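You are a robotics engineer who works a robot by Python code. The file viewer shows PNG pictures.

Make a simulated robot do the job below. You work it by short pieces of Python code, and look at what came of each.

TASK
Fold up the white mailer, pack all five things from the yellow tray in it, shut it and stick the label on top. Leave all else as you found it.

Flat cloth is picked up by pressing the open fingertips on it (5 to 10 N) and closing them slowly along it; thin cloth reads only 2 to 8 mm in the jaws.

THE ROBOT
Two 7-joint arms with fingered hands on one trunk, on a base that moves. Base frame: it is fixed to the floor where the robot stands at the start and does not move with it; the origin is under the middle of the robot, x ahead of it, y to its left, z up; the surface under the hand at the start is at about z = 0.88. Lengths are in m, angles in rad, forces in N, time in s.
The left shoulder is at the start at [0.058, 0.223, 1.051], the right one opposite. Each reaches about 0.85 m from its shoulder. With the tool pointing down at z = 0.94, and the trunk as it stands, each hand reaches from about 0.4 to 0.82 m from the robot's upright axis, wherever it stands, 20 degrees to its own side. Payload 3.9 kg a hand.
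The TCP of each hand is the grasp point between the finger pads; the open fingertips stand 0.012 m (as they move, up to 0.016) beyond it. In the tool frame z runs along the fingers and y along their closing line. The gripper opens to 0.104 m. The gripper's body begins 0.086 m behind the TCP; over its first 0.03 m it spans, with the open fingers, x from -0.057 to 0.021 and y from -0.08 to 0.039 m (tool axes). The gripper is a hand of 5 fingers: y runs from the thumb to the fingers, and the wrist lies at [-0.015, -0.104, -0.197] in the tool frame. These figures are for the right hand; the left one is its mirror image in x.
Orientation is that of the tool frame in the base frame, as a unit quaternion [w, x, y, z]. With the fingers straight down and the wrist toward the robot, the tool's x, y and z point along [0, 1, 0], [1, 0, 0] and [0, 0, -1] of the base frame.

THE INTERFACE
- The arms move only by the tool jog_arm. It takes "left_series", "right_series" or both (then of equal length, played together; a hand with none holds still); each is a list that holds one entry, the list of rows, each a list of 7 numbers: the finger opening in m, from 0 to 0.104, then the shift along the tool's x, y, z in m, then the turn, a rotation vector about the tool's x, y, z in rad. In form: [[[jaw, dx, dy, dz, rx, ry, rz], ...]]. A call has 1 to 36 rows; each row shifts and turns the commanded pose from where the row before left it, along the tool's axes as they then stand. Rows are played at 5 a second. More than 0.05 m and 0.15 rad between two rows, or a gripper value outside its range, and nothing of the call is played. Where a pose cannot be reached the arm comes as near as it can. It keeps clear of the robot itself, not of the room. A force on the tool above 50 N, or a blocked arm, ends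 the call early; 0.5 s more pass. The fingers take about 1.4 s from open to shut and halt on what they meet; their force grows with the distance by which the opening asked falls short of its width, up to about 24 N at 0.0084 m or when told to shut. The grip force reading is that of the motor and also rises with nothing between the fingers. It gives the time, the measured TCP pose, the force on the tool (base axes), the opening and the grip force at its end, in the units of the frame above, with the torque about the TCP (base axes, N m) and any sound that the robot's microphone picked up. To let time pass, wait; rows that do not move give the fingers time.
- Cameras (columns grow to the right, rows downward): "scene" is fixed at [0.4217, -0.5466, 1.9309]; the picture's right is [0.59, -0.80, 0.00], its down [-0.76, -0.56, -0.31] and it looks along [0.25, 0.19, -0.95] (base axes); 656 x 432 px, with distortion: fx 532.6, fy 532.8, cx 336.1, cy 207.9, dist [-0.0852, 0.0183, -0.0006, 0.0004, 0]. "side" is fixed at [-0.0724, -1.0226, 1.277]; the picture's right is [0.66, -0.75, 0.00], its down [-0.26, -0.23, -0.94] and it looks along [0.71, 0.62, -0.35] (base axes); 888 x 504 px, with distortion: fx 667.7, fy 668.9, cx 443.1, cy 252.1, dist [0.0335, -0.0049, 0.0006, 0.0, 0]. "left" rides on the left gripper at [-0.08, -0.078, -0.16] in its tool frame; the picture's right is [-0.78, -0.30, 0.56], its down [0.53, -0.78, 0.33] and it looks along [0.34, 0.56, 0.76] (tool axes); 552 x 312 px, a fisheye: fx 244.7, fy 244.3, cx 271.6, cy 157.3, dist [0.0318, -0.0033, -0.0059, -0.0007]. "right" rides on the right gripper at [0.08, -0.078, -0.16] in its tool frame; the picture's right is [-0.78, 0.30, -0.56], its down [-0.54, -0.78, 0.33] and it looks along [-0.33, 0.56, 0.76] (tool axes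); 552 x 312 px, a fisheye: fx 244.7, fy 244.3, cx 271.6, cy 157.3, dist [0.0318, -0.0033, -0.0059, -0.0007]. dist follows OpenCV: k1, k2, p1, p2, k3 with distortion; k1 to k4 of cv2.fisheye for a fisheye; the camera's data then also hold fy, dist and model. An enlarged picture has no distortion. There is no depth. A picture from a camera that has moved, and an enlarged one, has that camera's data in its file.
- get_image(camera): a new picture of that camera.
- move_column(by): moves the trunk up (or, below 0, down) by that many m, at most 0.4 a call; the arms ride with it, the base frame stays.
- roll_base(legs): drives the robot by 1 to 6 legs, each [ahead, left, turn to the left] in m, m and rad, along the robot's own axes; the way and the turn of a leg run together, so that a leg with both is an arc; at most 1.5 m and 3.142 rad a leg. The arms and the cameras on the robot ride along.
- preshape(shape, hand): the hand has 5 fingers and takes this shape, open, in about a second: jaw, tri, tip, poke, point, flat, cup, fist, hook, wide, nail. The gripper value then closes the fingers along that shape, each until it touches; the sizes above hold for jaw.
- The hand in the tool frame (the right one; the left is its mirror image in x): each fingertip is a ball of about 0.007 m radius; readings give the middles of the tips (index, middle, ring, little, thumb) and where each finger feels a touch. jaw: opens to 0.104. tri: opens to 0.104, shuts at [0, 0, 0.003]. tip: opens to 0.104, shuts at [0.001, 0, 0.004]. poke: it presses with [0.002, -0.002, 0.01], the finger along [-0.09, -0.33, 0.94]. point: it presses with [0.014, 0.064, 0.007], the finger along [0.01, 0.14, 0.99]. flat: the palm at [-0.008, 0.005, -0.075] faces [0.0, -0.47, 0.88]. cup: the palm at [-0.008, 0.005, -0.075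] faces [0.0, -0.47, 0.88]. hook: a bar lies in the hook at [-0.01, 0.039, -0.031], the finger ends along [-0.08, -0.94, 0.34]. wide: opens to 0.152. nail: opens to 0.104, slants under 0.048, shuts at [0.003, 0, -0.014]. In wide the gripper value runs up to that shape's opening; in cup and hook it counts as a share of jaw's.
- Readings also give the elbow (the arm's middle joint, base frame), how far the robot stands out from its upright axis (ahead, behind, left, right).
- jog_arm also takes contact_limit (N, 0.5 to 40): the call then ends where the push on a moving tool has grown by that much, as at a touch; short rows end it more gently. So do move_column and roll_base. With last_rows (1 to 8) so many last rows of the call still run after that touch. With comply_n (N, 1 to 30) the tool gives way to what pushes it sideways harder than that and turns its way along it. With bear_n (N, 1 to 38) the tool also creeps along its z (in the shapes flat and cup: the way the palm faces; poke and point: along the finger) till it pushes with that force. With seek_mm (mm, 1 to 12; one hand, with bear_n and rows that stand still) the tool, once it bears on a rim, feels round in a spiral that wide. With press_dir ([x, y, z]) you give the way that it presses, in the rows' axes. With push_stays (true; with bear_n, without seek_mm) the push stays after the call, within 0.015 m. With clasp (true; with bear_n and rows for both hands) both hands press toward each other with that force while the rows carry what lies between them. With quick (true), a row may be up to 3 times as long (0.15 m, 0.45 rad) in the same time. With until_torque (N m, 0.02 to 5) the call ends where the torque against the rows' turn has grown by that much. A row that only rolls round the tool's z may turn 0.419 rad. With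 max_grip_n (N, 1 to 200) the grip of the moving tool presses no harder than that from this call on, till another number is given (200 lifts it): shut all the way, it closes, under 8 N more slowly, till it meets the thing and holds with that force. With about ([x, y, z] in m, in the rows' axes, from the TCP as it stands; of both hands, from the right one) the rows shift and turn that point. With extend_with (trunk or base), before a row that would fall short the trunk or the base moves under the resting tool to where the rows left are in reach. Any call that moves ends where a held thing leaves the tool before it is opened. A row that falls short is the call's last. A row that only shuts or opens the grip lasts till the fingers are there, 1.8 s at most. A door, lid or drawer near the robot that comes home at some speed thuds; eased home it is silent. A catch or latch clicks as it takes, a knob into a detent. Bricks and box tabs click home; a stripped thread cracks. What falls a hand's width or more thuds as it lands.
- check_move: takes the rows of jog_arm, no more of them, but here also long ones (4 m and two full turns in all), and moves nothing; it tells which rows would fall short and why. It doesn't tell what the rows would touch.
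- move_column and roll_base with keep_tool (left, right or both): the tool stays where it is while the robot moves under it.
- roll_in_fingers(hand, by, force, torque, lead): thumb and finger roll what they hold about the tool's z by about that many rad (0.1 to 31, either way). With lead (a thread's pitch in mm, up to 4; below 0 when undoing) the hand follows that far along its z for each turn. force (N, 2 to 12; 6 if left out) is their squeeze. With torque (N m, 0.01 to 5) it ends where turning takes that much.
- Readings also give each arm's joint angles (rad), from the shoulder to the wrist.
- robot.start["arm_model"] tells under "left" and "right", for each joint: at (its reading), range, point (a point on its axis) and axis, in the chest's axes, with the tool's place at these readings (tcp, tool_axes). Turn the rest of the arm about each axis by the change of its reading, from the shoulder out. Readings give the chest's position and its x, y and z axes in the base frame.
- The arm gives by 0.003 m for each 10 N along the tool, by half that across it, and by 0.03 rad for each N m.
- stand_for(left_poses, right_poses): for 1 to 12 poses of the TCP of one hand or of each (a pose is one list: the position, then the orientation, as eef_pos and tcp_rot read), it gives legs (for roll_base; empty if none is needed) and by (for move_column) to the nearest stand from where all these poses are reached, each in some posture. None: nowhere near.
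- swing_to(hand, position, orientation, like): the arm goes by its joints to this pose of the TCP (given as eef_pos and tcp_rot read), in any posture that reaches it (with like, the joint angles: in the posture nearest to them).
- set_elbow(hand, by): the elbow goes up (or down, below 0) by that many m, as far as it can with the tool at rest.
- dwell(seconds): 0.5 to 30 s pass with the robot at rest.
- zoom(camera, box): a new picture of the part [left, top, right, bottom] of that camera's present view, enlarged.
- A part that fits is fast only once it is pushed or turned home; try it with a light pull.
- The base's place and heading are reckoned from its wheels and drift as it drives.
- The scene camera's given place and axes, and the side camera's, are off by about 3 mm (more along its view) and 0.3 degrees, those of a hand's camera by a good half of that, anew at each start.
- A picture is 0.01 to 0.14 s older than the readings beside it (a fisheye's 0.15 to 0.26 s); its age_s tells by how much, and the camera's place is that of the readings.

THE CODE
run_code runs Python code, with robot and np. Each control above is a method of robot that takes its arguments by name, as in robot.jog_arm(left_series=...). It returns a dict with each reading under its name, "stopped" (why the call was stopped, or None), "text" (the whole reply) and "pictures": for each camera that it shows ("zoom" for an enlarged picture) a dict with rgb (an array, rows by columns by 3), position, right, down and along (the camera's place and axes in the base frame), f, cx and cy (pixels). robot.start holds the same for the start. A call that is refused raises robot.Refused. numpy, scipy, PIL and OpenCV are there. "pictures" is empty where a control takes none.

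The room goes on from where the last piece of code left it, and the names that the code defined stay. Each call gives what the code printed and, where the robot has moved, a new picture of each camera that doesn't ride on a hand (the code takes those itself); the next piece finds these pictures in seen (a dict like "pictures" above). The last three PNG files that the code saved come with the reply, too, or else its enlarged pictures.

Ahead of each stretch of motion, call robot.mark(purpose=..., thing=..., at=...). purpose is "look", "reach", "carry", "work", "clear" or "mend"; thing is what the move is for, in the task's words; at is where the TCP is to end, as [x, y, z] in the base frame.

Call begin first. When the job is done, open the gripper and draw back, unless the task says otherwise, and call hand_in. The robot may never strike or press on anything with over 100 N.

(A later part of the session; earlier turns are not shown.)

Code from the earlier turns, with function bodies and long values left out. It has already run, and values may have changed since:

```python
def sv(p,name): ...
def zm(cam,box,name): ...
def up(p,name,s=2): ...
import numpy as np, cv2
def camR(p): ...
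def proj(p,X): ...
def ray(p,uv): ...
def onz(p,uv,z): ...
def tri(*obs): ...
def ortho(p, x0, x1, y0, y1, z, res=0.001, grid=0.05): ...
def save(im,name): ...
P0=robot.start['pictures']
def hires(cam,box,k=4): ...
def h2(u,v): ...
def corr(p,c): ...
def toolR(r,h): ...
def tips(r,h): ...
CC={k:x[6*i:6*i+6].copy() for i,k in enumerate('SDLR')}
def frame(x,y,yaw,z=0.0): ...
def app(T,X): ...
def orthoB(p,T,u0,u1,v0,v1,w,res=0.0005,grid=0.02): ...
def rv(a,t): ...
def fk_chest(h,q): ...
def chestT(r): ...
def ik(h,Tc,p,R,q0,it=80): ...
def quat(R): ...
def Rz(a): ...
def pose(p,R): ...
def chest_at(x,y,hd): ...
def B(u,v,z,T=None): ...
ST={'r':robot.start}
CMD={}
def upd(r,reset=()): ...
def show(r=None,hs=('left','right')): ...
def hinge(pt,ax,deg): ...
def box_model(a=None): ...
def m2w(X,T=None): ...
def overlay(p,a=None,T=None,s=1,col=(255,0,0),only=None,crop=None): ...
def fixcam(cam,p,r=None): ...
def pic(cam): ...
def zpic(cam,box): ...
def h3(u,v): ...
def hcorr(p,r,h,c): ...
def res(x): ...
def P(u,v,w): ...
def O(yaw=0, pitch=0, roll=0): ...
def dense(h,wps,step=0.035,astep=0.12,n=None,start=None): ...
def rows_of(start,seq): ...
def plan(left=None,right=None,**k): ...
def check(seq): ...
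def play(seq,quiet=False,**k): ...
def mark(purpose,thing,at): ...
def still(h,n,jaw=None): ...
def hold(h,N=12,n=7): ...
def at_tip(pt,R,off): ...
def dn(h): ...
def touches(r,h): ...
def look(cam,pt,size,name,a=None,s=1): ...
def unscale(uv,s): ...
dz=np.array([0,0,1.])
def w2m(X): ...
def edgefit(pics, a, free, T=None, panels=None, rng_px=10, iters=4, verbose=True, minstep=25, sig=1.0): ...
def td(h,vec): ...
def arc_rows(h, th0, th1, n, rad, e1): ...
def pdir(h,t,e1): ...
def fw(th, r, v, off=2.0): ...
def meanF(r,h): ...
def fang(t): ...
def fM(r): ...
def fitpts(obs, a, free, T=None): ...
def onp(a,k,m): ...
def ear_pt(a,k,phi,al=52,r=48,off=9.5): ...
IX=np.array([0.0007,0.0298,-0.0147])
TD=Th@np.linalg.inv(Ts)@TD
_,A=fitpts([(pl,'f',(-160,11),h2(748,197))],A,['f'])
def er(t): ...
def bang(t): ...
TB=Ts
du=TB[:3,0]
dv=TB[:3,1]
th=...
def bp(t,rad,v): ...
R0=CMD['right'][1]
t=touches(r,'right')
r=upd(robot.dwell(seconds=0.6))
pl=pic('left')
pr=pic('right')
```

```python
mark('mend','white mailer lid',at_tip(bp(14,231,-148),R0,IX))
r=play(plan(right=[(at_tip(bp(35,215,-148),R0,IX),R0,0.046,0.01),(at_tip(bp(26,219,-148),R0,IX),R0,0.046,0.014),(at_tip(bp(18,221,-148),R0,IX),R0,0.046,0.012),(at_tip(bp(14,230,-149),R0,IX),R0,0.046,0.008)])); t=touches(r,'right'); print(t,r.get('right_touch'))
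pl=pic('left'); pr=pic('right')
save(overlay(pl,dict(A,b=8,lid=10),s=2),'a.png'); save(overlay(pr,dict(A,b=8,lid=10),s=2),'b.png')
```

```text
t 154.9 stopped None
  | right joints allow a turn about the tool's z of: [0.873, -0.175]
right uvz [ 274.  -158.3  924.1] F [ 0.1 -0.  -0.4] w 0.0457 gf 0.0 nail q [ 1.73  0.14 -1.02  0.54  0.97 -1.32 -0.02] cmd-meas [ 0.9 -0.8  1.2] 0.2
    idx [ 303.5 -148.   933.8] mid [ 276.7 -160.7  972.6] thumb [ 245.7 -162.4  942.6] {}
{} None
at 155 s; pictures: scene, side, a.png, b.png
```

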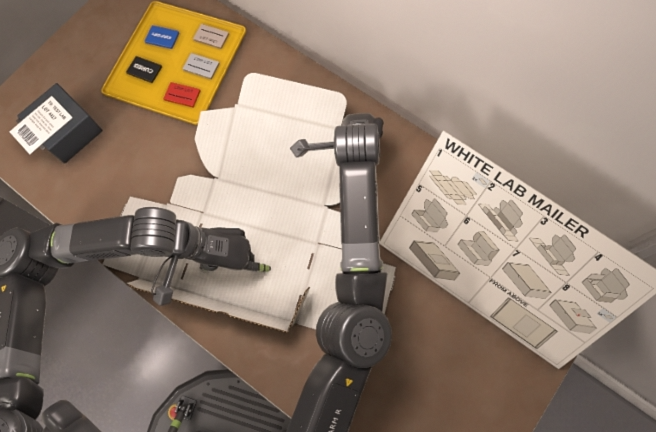

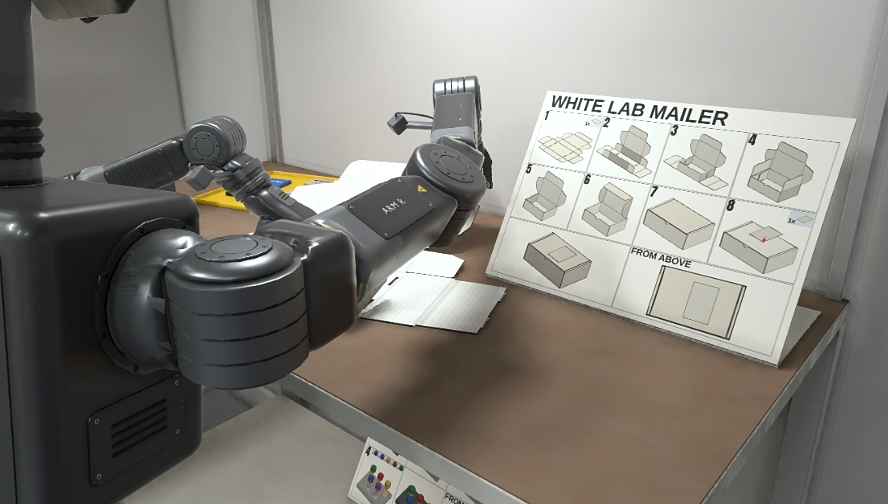

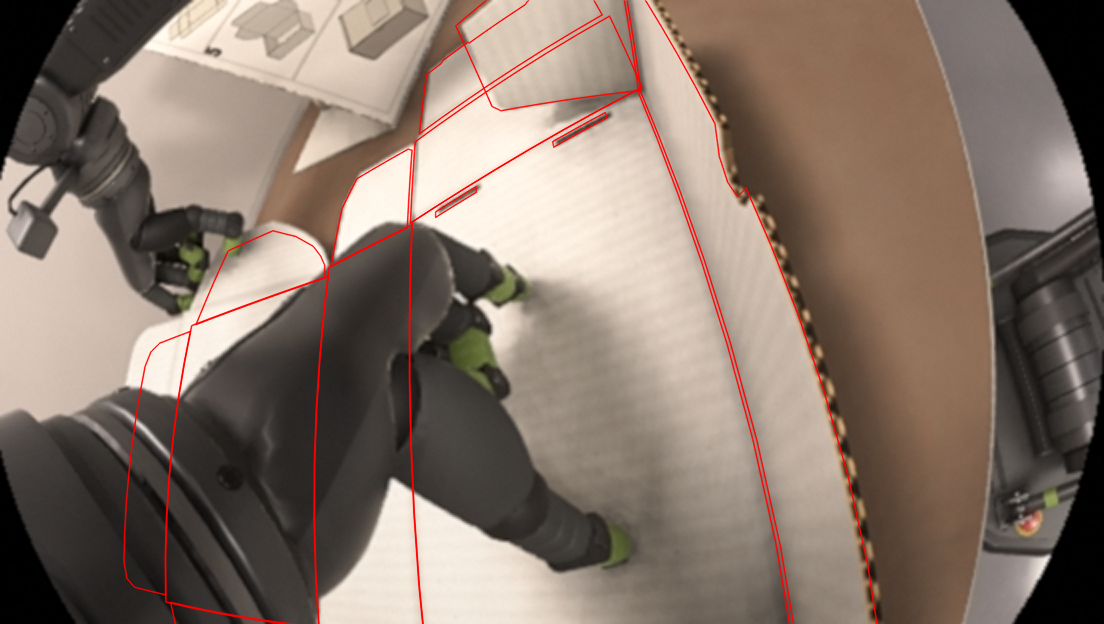

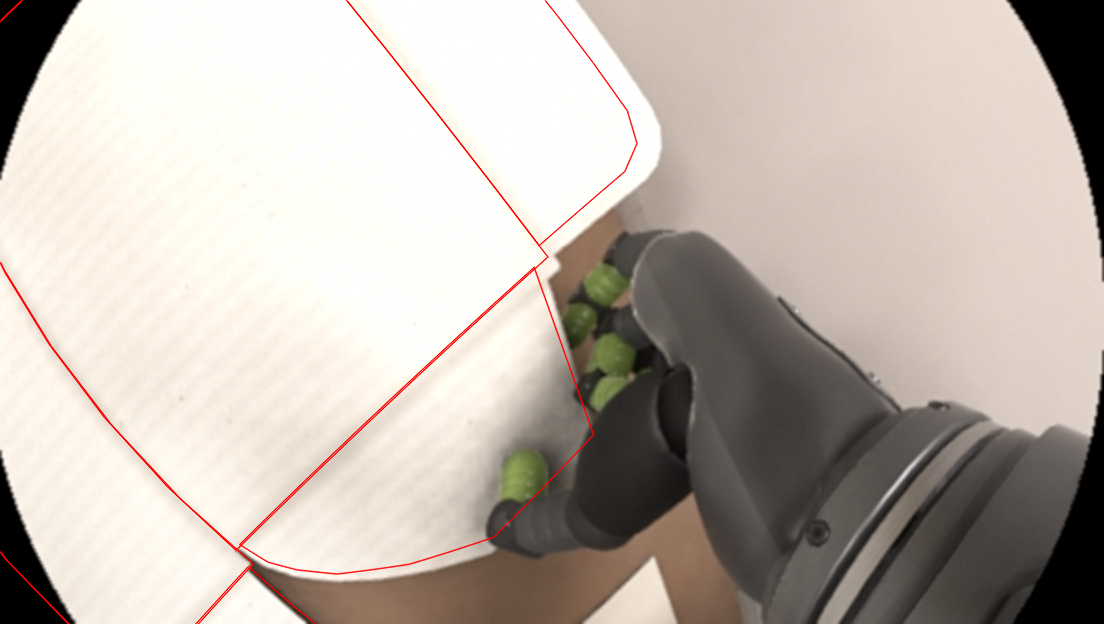

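```python
upd(ST['r'],['left','right']); CMD['left'][0]=CMD['left'][0]-dz*0.007; CMD['left'][2]=0.104; CMD['right'][2]=0.046
R0=CMD['right'][1]
seq=plan(left=[(P(-8,40,28),O(-72),0.1,0.02),(P(-6,225,34),O(-44),0.085,0.035),(P(-5,249,18),O(-40),0.085,0.015)],right=[(at_tip(P(282,-146,52),R0,IX),R0,0.046)]); c=check(seq)
if 'every row' in c['text']:
    mark('reach','white mailer',P(-5,249,8))
    r=play(seq); print(touches(r,'right'))
    r=hold('left',25,8); print(touches(r,'left'))
    save(overlay(pic('left'),dict(A,b=8,lid=16),s=2),'a.png'); save(overlay(pic('right'),dict(A,b=8,lid=16),s=2),'b.png')
```

```text
9 rows; every row is in reach
left fingertips at the last pose, as now bent (base frame): [[0.455, -0.069, 0.888], [0.396, -0.041, 0.936], [0.398, -0.024, 0.944], [0.401, -0.014, 0.951], [0.34, -0.033, 0.89]]
right fingertips at the last pose, as now bent (base frame): [[0.812, -0.311, 0.933], [0.792, -0.333, 0.97], [0.799, -0.346, 0.981], [0.805, -0.354, 0.989], [0.763, -0.346, 0.941]]
t 159.5 stopped None
  | left joints allow a turn about the tool's z of: [3.316, -2.793]
  | right joints allow a turn about the tool's z of: [1.047, -0.524]
left uvz [ -6.5 252.2 893. ] F [-3.3  2.6  8.4] w 0.0815 gf 0.0 nail q [ 1.29  1.23 -0.92  2.17  1.42 -1.22  0.27] cmd-meas [ 1.5 -3.2  7. ] 0.8
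    idx [ 30.7 221.1 889.4] mid [ -3.8 262.2 939.7] thumb [-45.9 284.8 891.3] {'left_touch': [[-0.0012, 0.0523, 0.0114], None, None, None, [-0.0037, -0.0566, 0.0096]]}
right uvz [ 253.4 -156.9  922.7] F [ 0.6 -0.2  0. ] w 0.0458 gf 0.1 nail q [ 1.69  0.26 -1.07  0.8   0.99 -1.38  0.11] cmd-meas [-1.1  0.8  0.5] 0.2
    idx [ 282.9 -146.6  932.3] mid [ 256.1 -159.2  971.2] thumb [ 225.1 -160.9  941.3] {'right_touch': [None, [-0.0075, 0.0209, -0.0229], None, None, None]}
{'mid': [277.4, -155.6, 61.6]}
t 161.8 stopped None
  | left joints allow a turn about the tool's z of: [3.316, -2.443]
left uvz [ -6.5 250.6 891.5] F [-0.1  0.9 26.8] w 0.0866 gf 5.8 nail q [ 1.29  1.22 -0.92  2.17  1.4  -1.22  0.28] cmd-meas [0. 0. 0.] 0.0
    idx [ 32.3 221.2 886.9] mid [ -3.6 259.8 948.3] thumb [-46.7 284.7 888.2] {'left_touch': [[0.0001, 0.0543, 0.0095], None, None, None, [-0.0016, -0.0602, 0.0096]]}
{'idx': [35.7, 216.3, 0.3], 'th': [-54.1, 287.4, -0.5]}
at 162 s; pictures: scene, side, a.png, b.png
```

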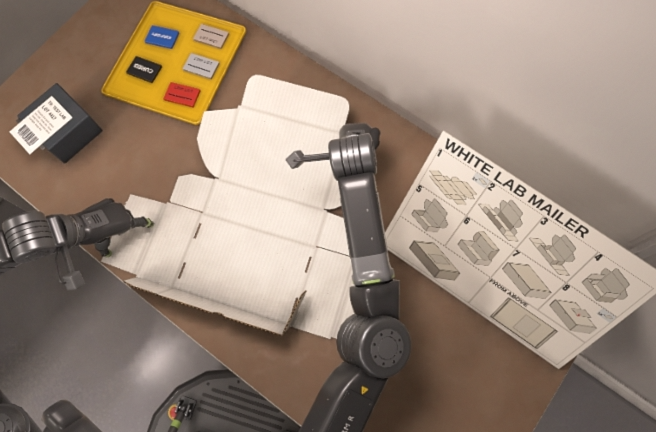

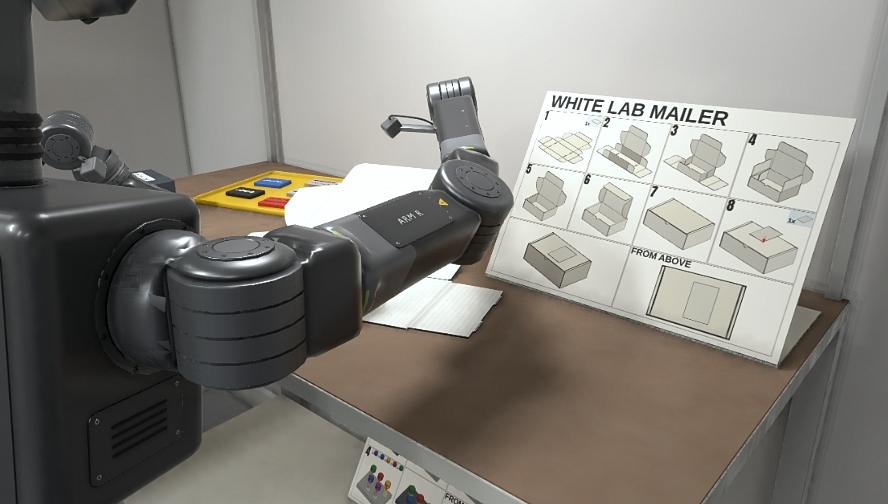

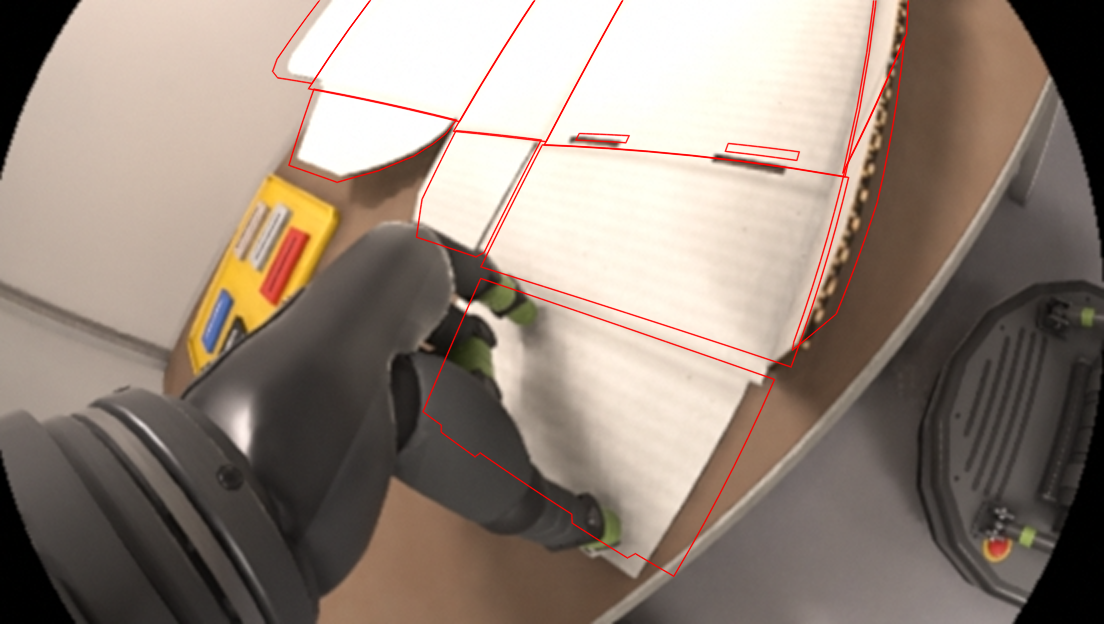

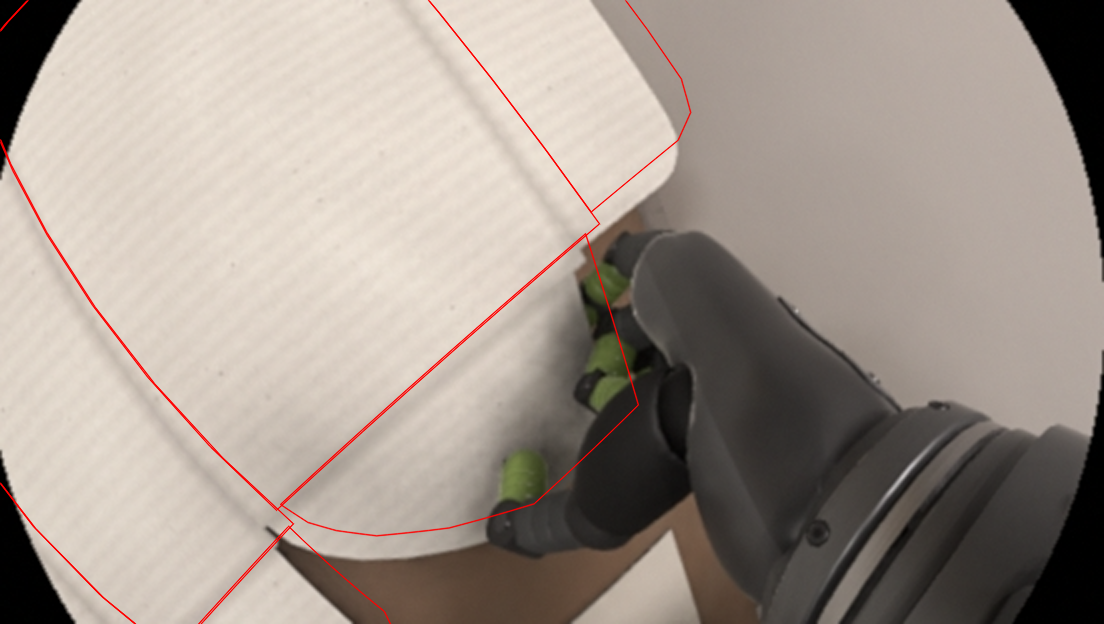

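```python
A.update(b=8,lid=16)
ps=zpic('scene',[95,55,410,375]); pl=pic('left'); pr=pic('right')
T1=TB@frame(-0.002,0,np.radians(-2.5))
Ts,A1=edgefit([ps],A,['x','y','yaw'],T=T1,panels=['il','ir','slotr1','slotl-1','slotl1','ebl'],rng_px=12,iters=7)
Ts,A1=edgefit([ps],A1,['x','y','yaw','lid'],T=Ts,panels=['il','ir','slotr1','slotl-1','slotl1','ebl','wl','tuck'],rng_px=10,iters=6)
save(overlay(ps,A1,Ts,s=2),'a.png'); save(overlay(pl,A1,Ts,s=2),'b.png'); save(overlay(pr,A1,Ts,s=2),'c.png')
```

```text
{'x': 0.4899, 'y': -0.2786, 'yaw': 19.5962} n 100 inl 97 med 0.45
{'x': 0.4889, 'y': -0.2783, 'yaw': 19.4769, 'lid': 12.6831} n 188 inl 176 med 0.48
at 162 s; pictures: a.png, b.png, c.png
```

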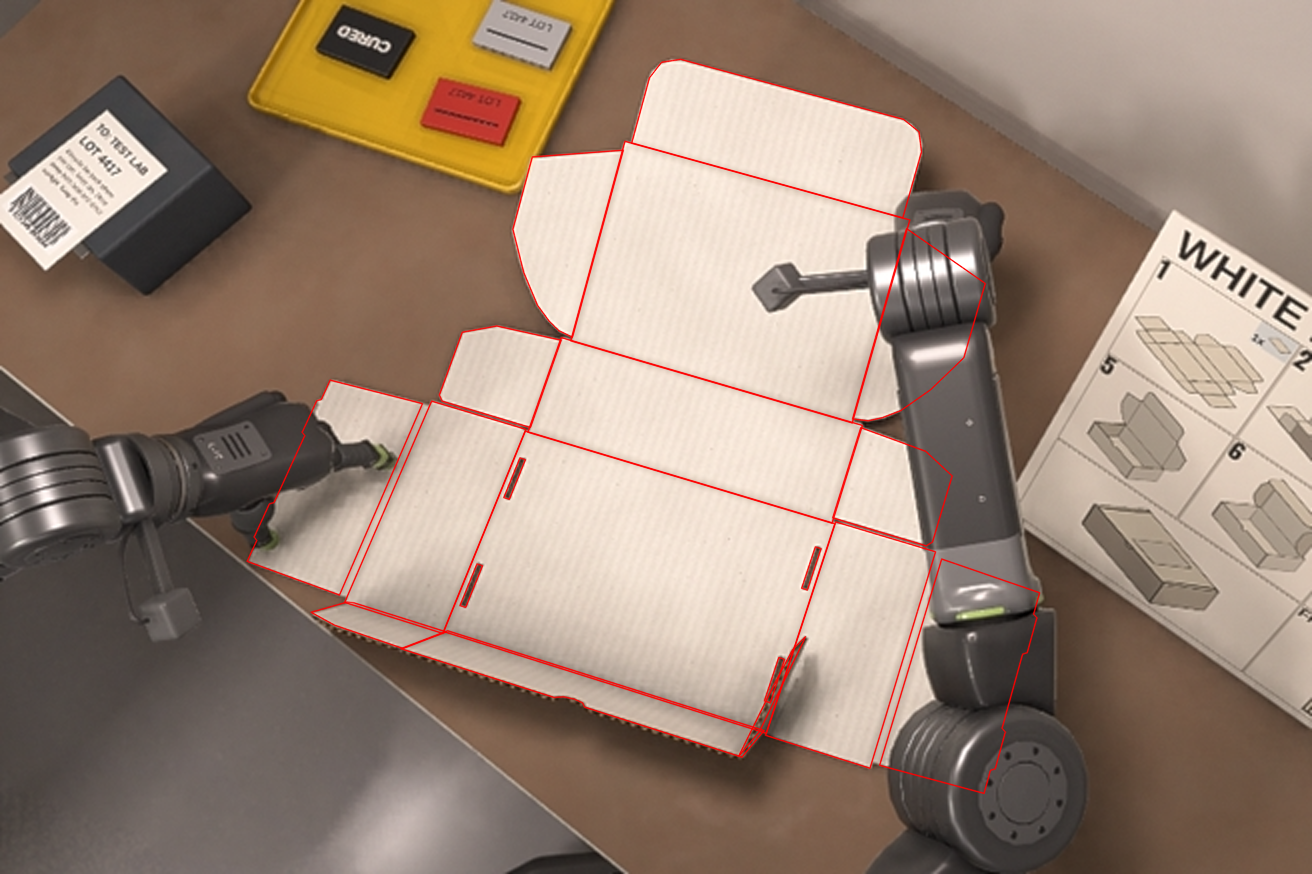

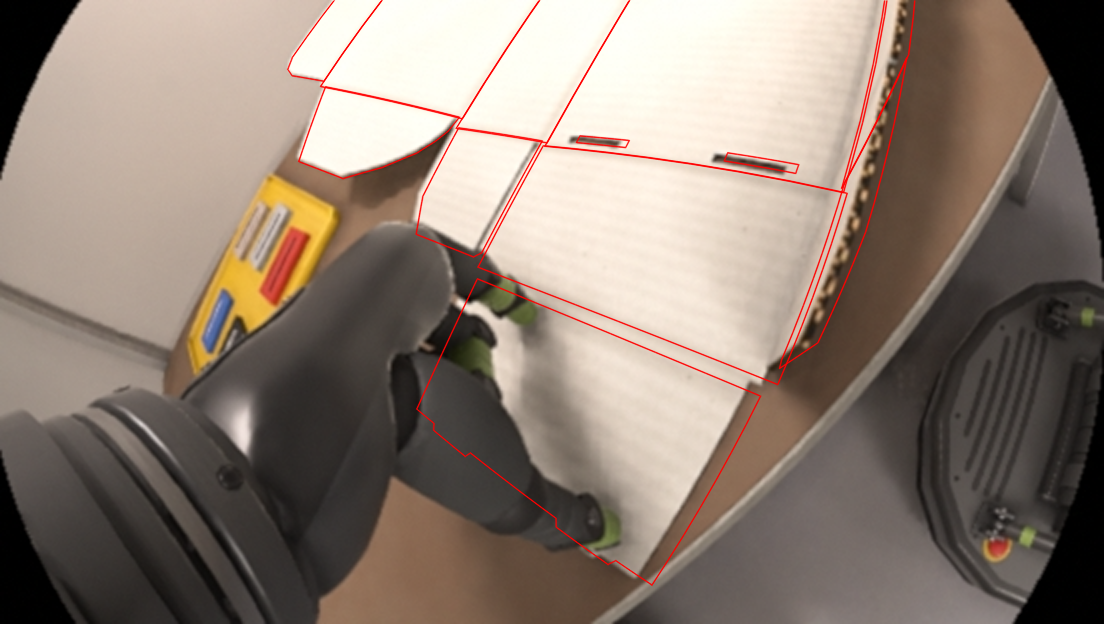

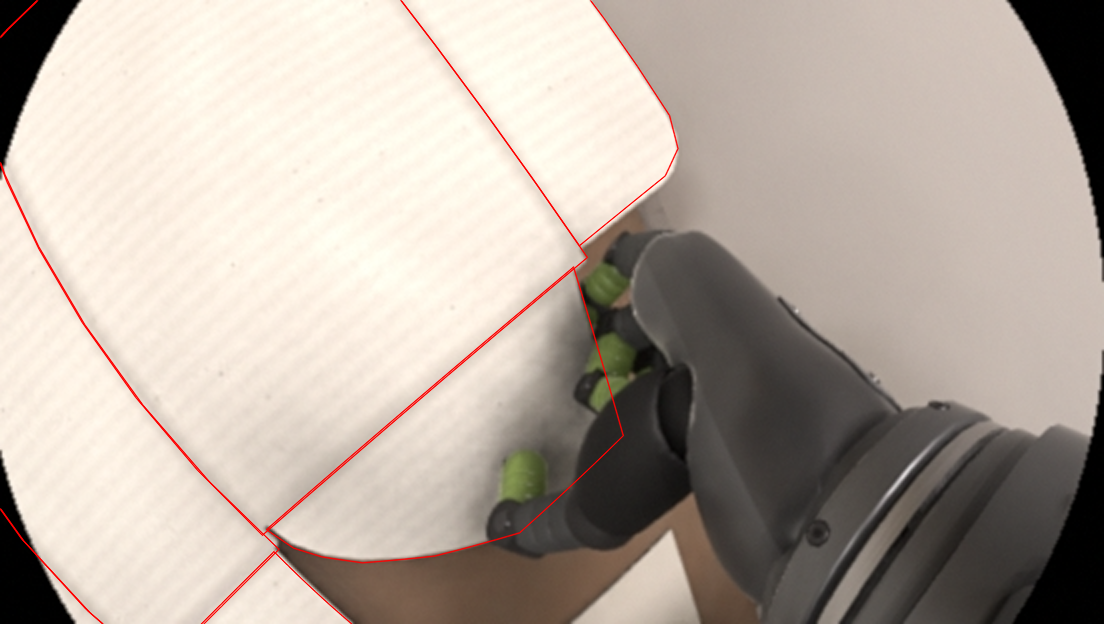

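```python
TB=Ts; A=A1; du=TB[:3,0]; dv=TB[:3,1]
upd(ST['r'],['right']); CMD['right'][2]=0.046
t=w2m(tips(ST['r'],'right')[0]); print(t,bang(t))
def IXw(w): return np.array([0.0007,np.interp(w,[0,0.046,0.052,0.06,0.104],[0.007,0.0298,0.0328,0.0365,0.058]),np.interp(w,[0,0.046,0.052,0.06,0.07,0.104],[-0.014,-0.0147,-0.0114,-0.004,0.002,0.002])])
wps=[]
for t,rad,v,w,yw,pt,rl in ((22,214,-140,0.048,15,-9,-4),(35,211,-144,0.053,15,-10,0),(50,208,-146,0.058,17,-10,3),(70,205,-146,0.06,20,-10,5),(92,204,-146,0.06,25,-10,6),(115,204,-146,0.06,32,-12,6)):
    Rk=O(yw,pt,rl); wps.append((at_tip(bp(t,rad,v),Rk,IXw(w)),Rk,w,0.02))
seq=plan(right=wps); c=check(seq)
if 'every row' in c['text']:
    mark('work','white mailer back wall',wps[-1][0])
    r=play(seq); print(touches(r,'right'))
    save(overlay(pic('left'),dict(A,b=100,lid=25),s=2),'a.png'); save(overlay(pic('right'),dict(A,b=100,lid=25),s=2),'b.png')
```

```text
[ 294.06013075 -138.6559617    50.82181942] (13.8, 218.9)
19 rows; every row is in reach
right fingertips at the last pose, as now bent (base frame): [[0.531, -0.422, 1.076], [0.524, -0.451, 1.114], [0.537, -0.463, 1.12], [0.546, -0.47, 1.126], [0.494, -0.468, 1.089]]
t 166.9 stopped None
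  | right joints allow a turn about the tool's z of: [2.443, -1.745]
right uvz [ -36.  -165.3 1070. ] F [-0.2 -0.9  0.4] w 0.0598 gf 0.0 nail q [ 1.86  0.84 -0.95  1.88  1.74 -1.79  0.59] cmd-meas [ 0.4 -0.3 -1. ] 0.7
    idx [  -5.2 -146.7 1067.8] mid [ -23.8 -174.5 1116.2] thumb [ -65.5 -184.4 1082.7] {'right_touch': [[0.0026, 0.0367, 0.0041], None, None, None, None]}
{'idx': [-7.7, -144.2, 176.9]}
at 167 s; pictures: scene, side, a.png, b.png
```

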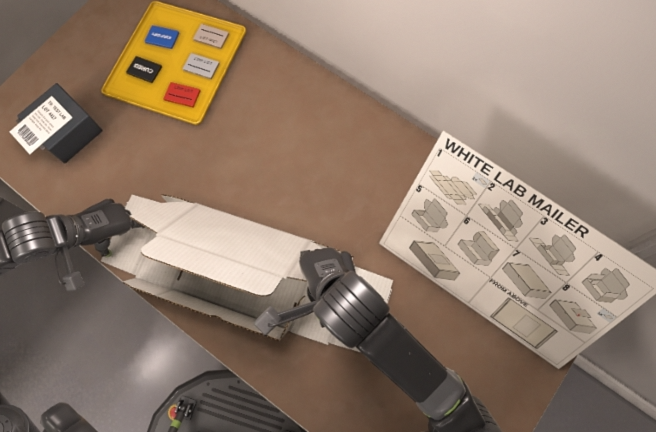

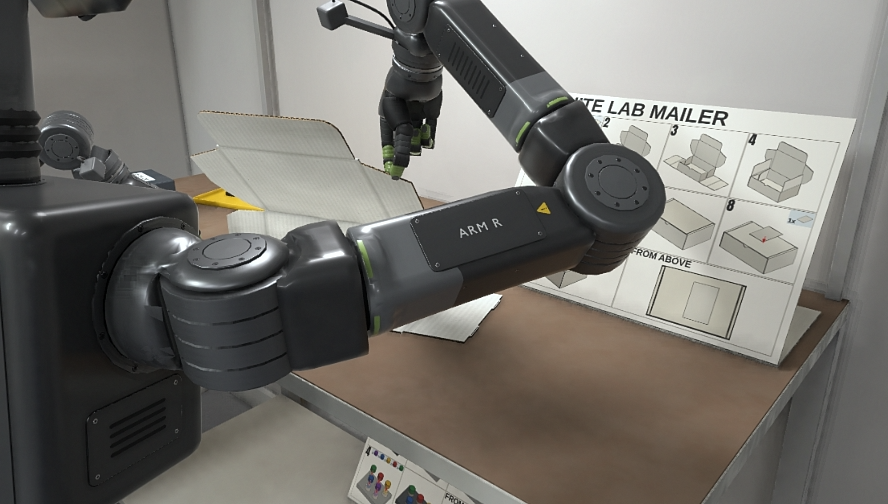

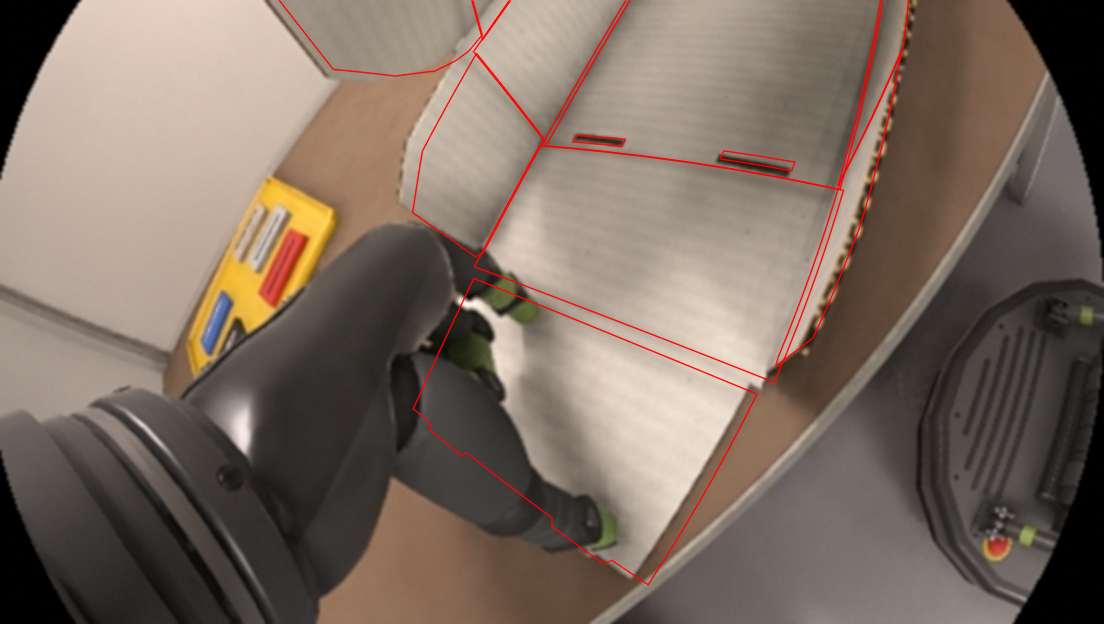

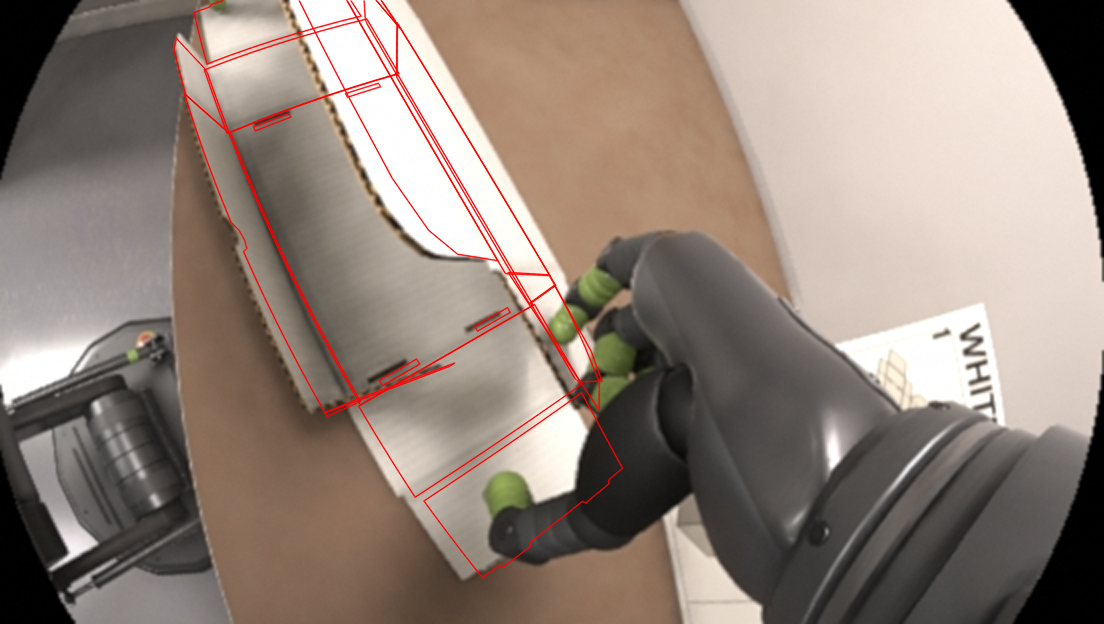

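```python
def lidpt(b,l,rl,v,off=9): return onp({'b':b,'lid':l},'lid',(160+rl,v,-3-off+1.5))
wps=[]
for b,l,rl,v,yw,pt in ((96,33,105,-132,52,-16),(104,29,68,-116,72,-19),(116,25,34,-104,80,-20),(126,23,18,-100,80,-20)):
    Rk=O(yw,pt,0); wps.append((at_tip(lidpt(b,l,rl,v),Rk,IXw(0.06)),Rk,0.06,0.014)); print(np.round(w2m(lidpt(b,l,rl,v))))
seq=plan(right=wps); c=check(seq)
if 'every row' in c['text']:
    mark('work','white mailer back wall',at_tip(lidpt(136,22,14,-100),Rk,IXw(0.06)))
    r=play(seq); print(touches(r,'right'))
    save(overlay(pic('left'),dict(A,b=126,lid=23),s=2),'a.png'); save(overlay(pic('right'),dict(A,b=126,lid=23),s=2),'b.png')
```

```text
[  14. -132.  164.]
[  23. -116.  131.]
[  26. -104.   97.]
[  25. -100.   79.]
11 rows; every row is in reach
right fingertips at the last pose, as now bent (base frame): [[0.546, -0.364, 0.962], [0.558, -0.386, 1.015], [0.574, -0.383, 1.023], [0.585, -0.38, 1.03], [0.557, -0.433, 0.987]]
t 169.7 stopped None
  | right joints allow a turn about the tool's z of: [3.665, -1.745]
right uvz [  18.6 -134.7  969.7] F [ 0.7 -0.2  2.7] w 0.0599 gf 0.0 nail q [ 1.73  0.64 -1.12  1.66  1.72 -1.73 -0.34] cmd-meas [ 0.5 -0.6  0. ] 0.5
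    idx [ 24.5 -99.8 962.5] mid [  29.2 -123.9 1016. ] thumb [  12.9 -167.2  987.2] {'right_touch': [[0.0028, 0.0363, 0.0042], None, None, None, None]}
{'idx': [21.5, -101.9, 71.5]}
at 170 s; pictures: scene, side, a.png, b.png
```

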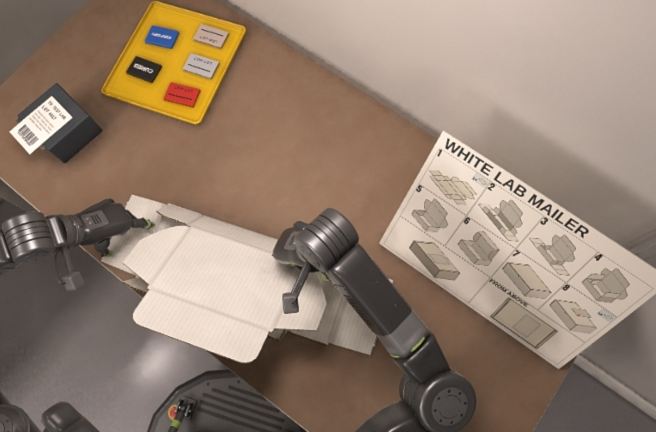

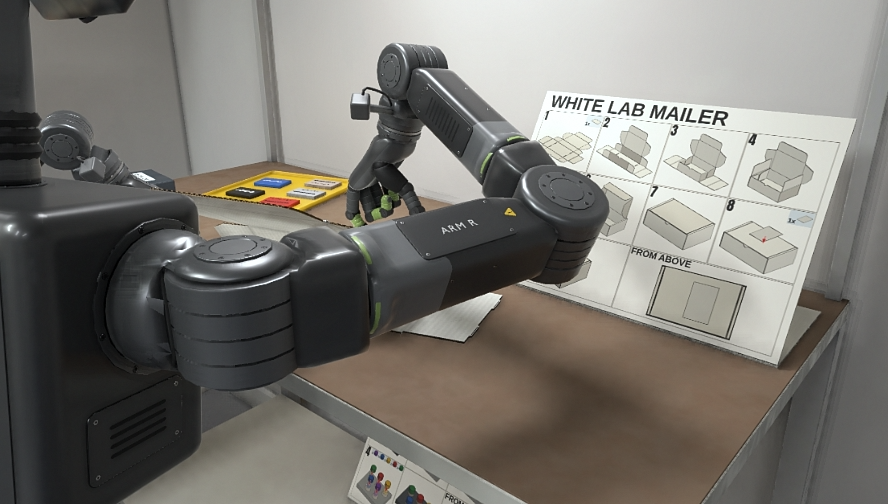

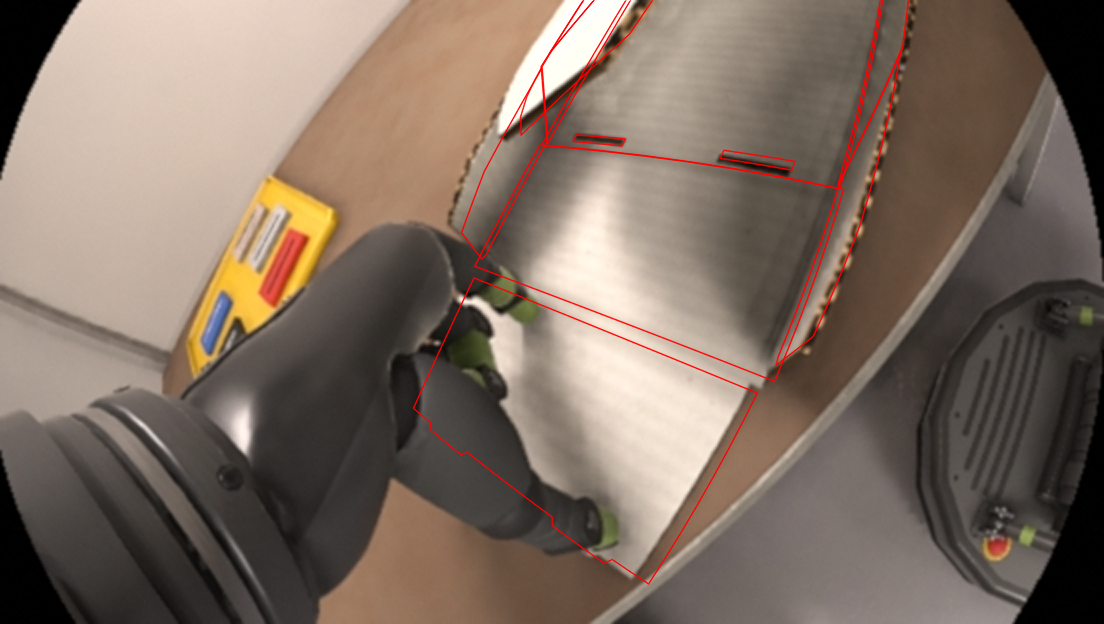

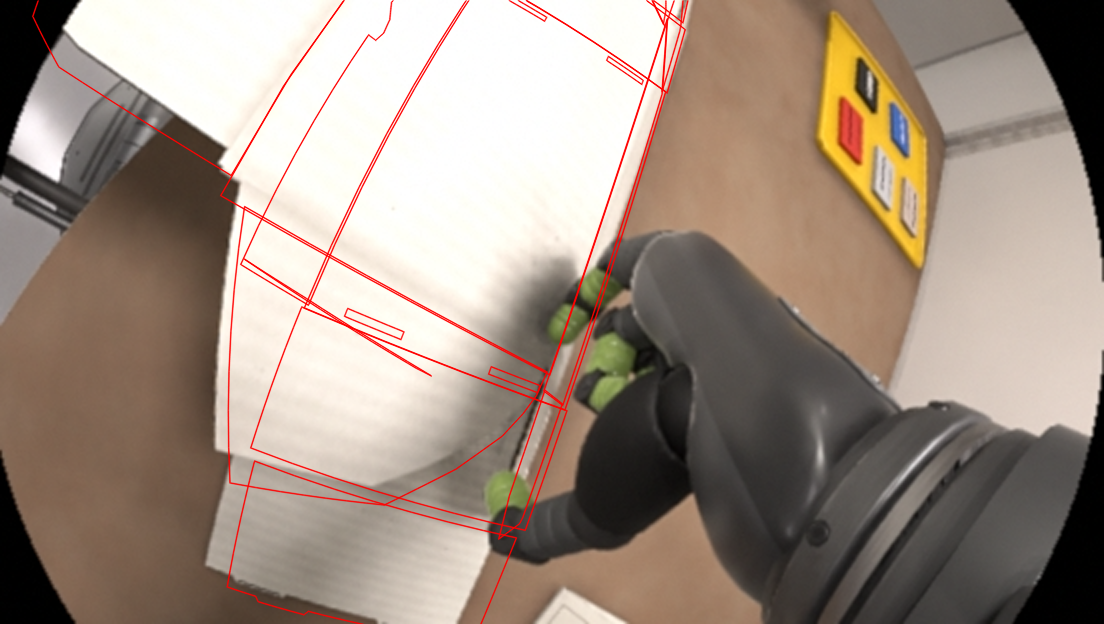

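```python
Rk=CMD['right'][1]
seq=plan(right=[(at_tip(P(14,-99,70),Rk,IXw(0.06)),Rk,0.06,0.005),(at_tip(P(4,-99,54),Rk,IXw(0.06)),Rk,0.06,0.004)])
r=play(seq,contact_limit=6); print(touches(r,'right'))
pl=pic('left'); ps=zpic('scene',[95,150,410,375])
save(overlay(pl,dict(A,b=135,lid=23),s=2),'a.png'); save(overlay(ps,dict(A,b=135,lid=23),s=2),'b.png')
```

```text
t 171.5 stopped stopped in row 7 (right hand): the force on the tool changed by as much as was asked; the commanded pose now lies on the row's line, as far along as the tool got
  | right joints allow a turn about the tool's z of: [3.491, -2.269]
  | stopped in row 7 (right hand): the force on the tool changed by as much as was asked; the commanded pose now lies on the row's line, as far along as the tool got
right uvz [   5.6 -133.5  956.9] F [ 1.3 -1.3  4.4] w 0.0597 gf 0.0 nail q [ 1.7   0.67 -1.12  1.73  1.71 -1.71 -0.3 ] cmd-meas [0. 0. 0.] 0.0
    idx [ 12.2 -98.  949.3] mid [  16.6 -123.1 1003.2] thumb [-2.000e-01 -1.661e+02  9.743e+02] {'right_touch': [[0.0029, 0.0363, 0.0031], None, None, None, None]}
{'idx': [8.7, -100.3, 59.9]}
at 172 s; pictures: scene, side, a.png, b.png
```

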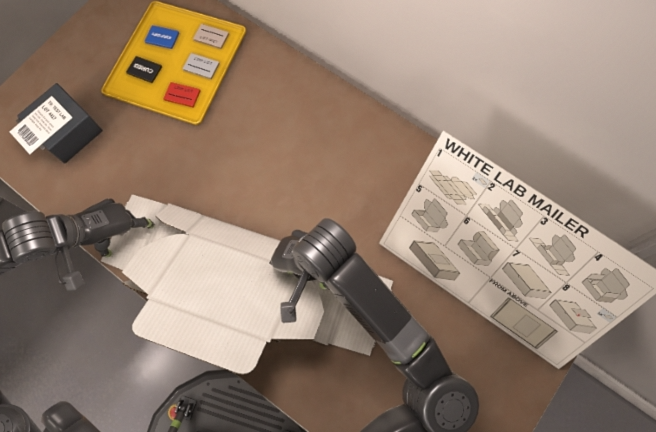

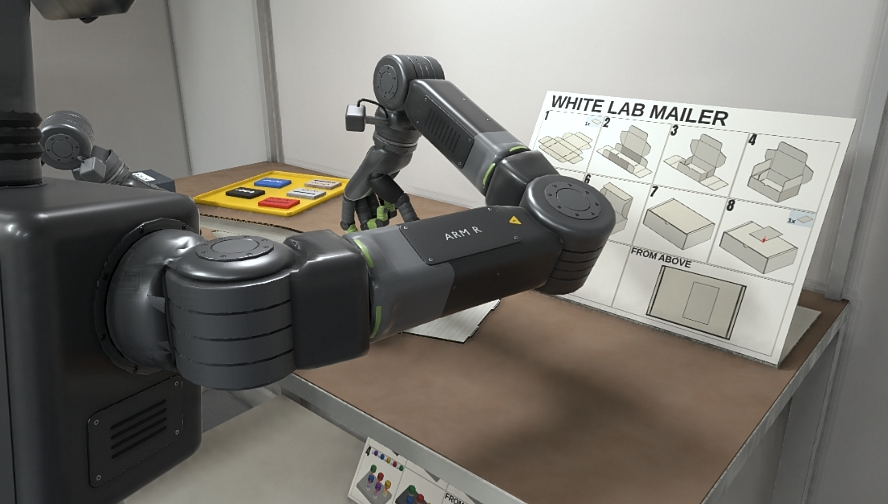

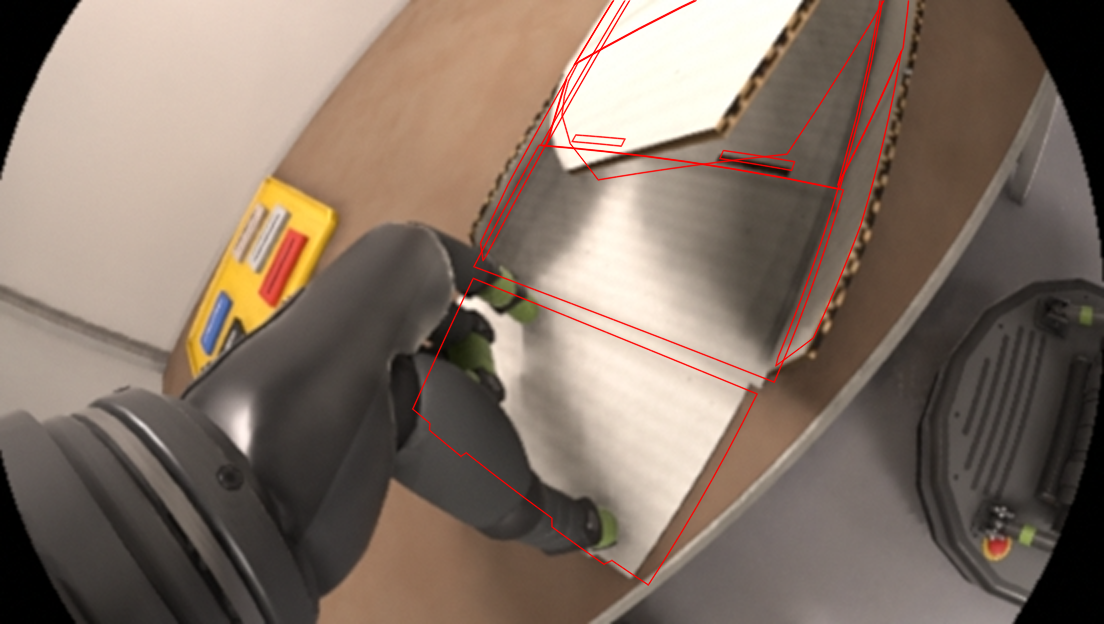

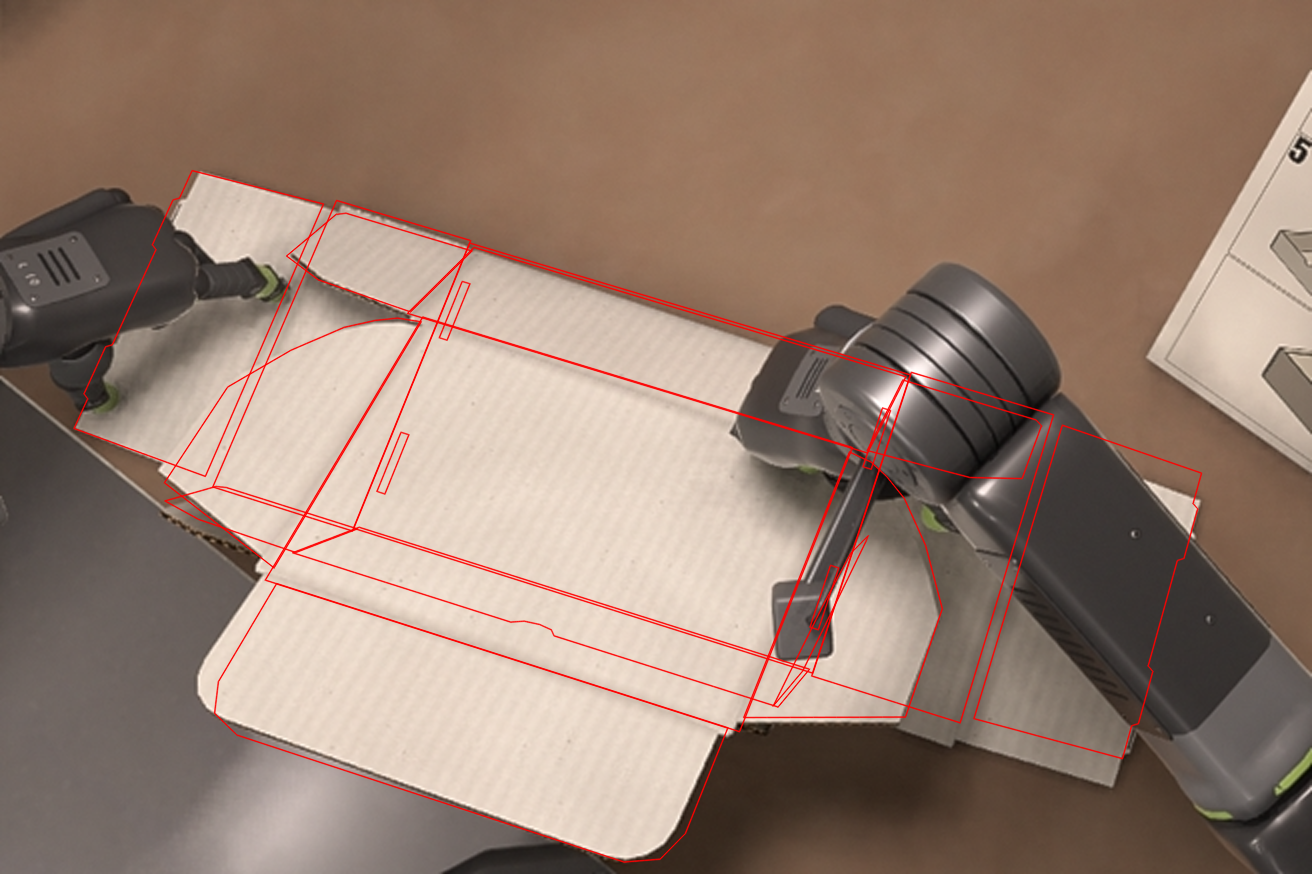

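```python
def lerp_s(a,b,n,ra,rb=None):
    rb=ra if rb is None else rb
    return [list(np.array(a)*(1-t)+np.array(b)*t)+[ra*(1-t)+rb*t] for t in np.linspace(0,1,n)]
def THw(w): return np.array([0.0008,-np.interp(w,[0,0.046,0.052,0.06,0.104],[0.0075,0.0306,0.0336,0.0375,0.0597]),np.interp(w,[0,0.046,0.052,0.06,0.07,0.104],[-0.014,-0.0147,-0.0128,-0.005,0.002,0.002])])
def hand_sph(h,w):
    S={}
    S['wrist']=[[-15,-104,-197,52],[-15,-72,-152,40],[-15,-52,-132,36]]
    S['palm']=sum([lerp_s((x,-38,-122),(x,18,-92),4,19) for x in (2,-18,-38)],[])
    S['cam']=[[84,-86,-171,25]]+lerp_s((25,-75,-158),(70,-82,-168),3,10)
    t=THw(w)*1000; k=np.interp(w,[0.046,0.07],[1,0]); ip=t+k*np.array([0,-21,-8])+(1-k)*np.array([0,-3,-22]); mcp=np.array([0,np.interp(w,[0,0.046,0.104],[-32,-46,-52]),-55])
    S['thumb']=lerp_s(t,ip,4,7.7,9.5)+lerp_s(ip,mcp,4,9.5,11)+lerp_s(mcp,(0,-42,-98),4,13,18)
    t=IXw(w)*1000; dip=t+k*np.array([0,16,-6])+(1-k)*np.array([0,2,-17]); pip=dip+k*np.array([0,9,-22])+(1-k)*np.array([0,-3,-24])
    S['index']=lerp_s(t,dip,3,7.3,8)+lerp_s(dip,pip,4,8,9)+lerp_s(pip,(4,24,-82),5,9,10)
    S['curl']=[]
    for x,zz,tp in ((-9,0,(-9,-4,-47)),(-25,-5,(-25,-7,-55)),(-39,-12,(-37,-7,-62))):
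        S['curl']+=lerp_s((x-2,22,-82),(x,27,-36+zz),4,9.5,9)+lerp_s((x,27,-36+zz),(x,3,-31+zz),3,9,8)+[list(tp)+[7.3]]
    S={k:np.array(v,float)/1000 for k,v in S.items()}
    if h=='left':
        for v in S.values(): v[:,0]*=-1
    return S
def sph_world(h,st):
    S=hand_sph(h,st[2]); return {k:np.c_[st[0]+v[:,:3]@st[1].T,v[:,3]] for k,v in S.items()}
def poly_dist(Q,poly):
    P_=np.array(poly,np.float32); d2=np.array([max(0,-cv2.pointPolygonTest(P_,(float(q[0]),float(q[1])),True)) for q in Q]); return np.hypot(d2,Q[:,2]+1.5)-1.5
# sign: corners from the start pictures (true frame)
sg=[tri((corr(P0['scene'],CC['S']),a),(corr(P0['side'],CC['D']),b))[0] for a,b in (((379,243),(485,273)),((443,131),(548,91)),((559,368),(779,366)))]
print(np.round(sg,3))
def sign_T():
    a,b,c=[app(TD,p) for p in sg]; e1=(c-a)/np.linalg.norm(c-a); e2=b-a; e2-=e1*(e2@e1); L2=np.linalg.norm(e2); e2/=L2
    T=np.eye(4); T[:3,:3]=np.c_[e1,e2,np.cross(e1,e2)]; T[:3,3]=a; return T,np.linalg.norm(c-a),L2
def clear(h,st,a,skip=(),thr=12,other=None):
    W=sph_world(h,st); M=box_model(a); out=[]; Ts_,L1,L2=sign_T()
    for part,S in W.items():
        Xm=w2m(S[:,:3]); rr=S[:,3]*1000
        for k,(H,poly) in M.items():
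            if k.startswith('slot') or k in skip: continue
            d=(poly_dist(app(np.linalg.inv(H),Xm),poly)-rr).min()
            if d<thr: out.append((part,k,round(d)))
        d=(poly_dist(app(np.linalg.inv(Ts_),S[:,:3])*1000,[(0,0),(L1*1000,0),(L1*1000,L2*1000),(0,L2*1000)])-rr).min()
        if d<thr+10: out.append((part,'SIGN',round(d)))
        if other is not None:
            for p2,S2 in sph_world('left' if h=='right' else 'right',other).items():
                d=((np.linalg.norm(S[:,None,:3]-S2[None,:,:3],axis=2)-S[:,3,None]-S2[None,:,3])*1000).min()
                if d<thr+8: out.append((part,'HAND-'+p2,round(d)))
    return out
def draw_sph(p,h,st,s=1):
    im=cv2.resize(p['rgb'],None,fx=s,fy=s)
    for S in sph_world(h,st).values():
        for c in S:
            uv=proj(p,c[:3]); z=(c[:3]-p['position'])@np.array(p['along']); cv2.circle(im,(int(uv[0]*s),int(uv[1]*s)),int(c[3]*p['f']/z*s),(255,0,0),1,cv2.LINE_AA)
    return im
r=ST['r']; st=[np.array(r['right_eef_pos']),toolR(r,'right'),0.06]
save(draw_sph(zpic('side',[290,30,490,250]),'right',st,1.6),'a.png')
st=[np.array(r['left_eef_pos']),toolR(r,'left'),0.085]
save(draw_sph(zpic('scene',[0,170,180,310]),'left',st,1.6),'b.png')
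```

```text
[[ 0.691 -0.448  0.884]
 [ 0.841 -0.448  1.144]
 [ 0.694 -0.871  0.881]]
at 172 s; pictures: a.png, b.png
```

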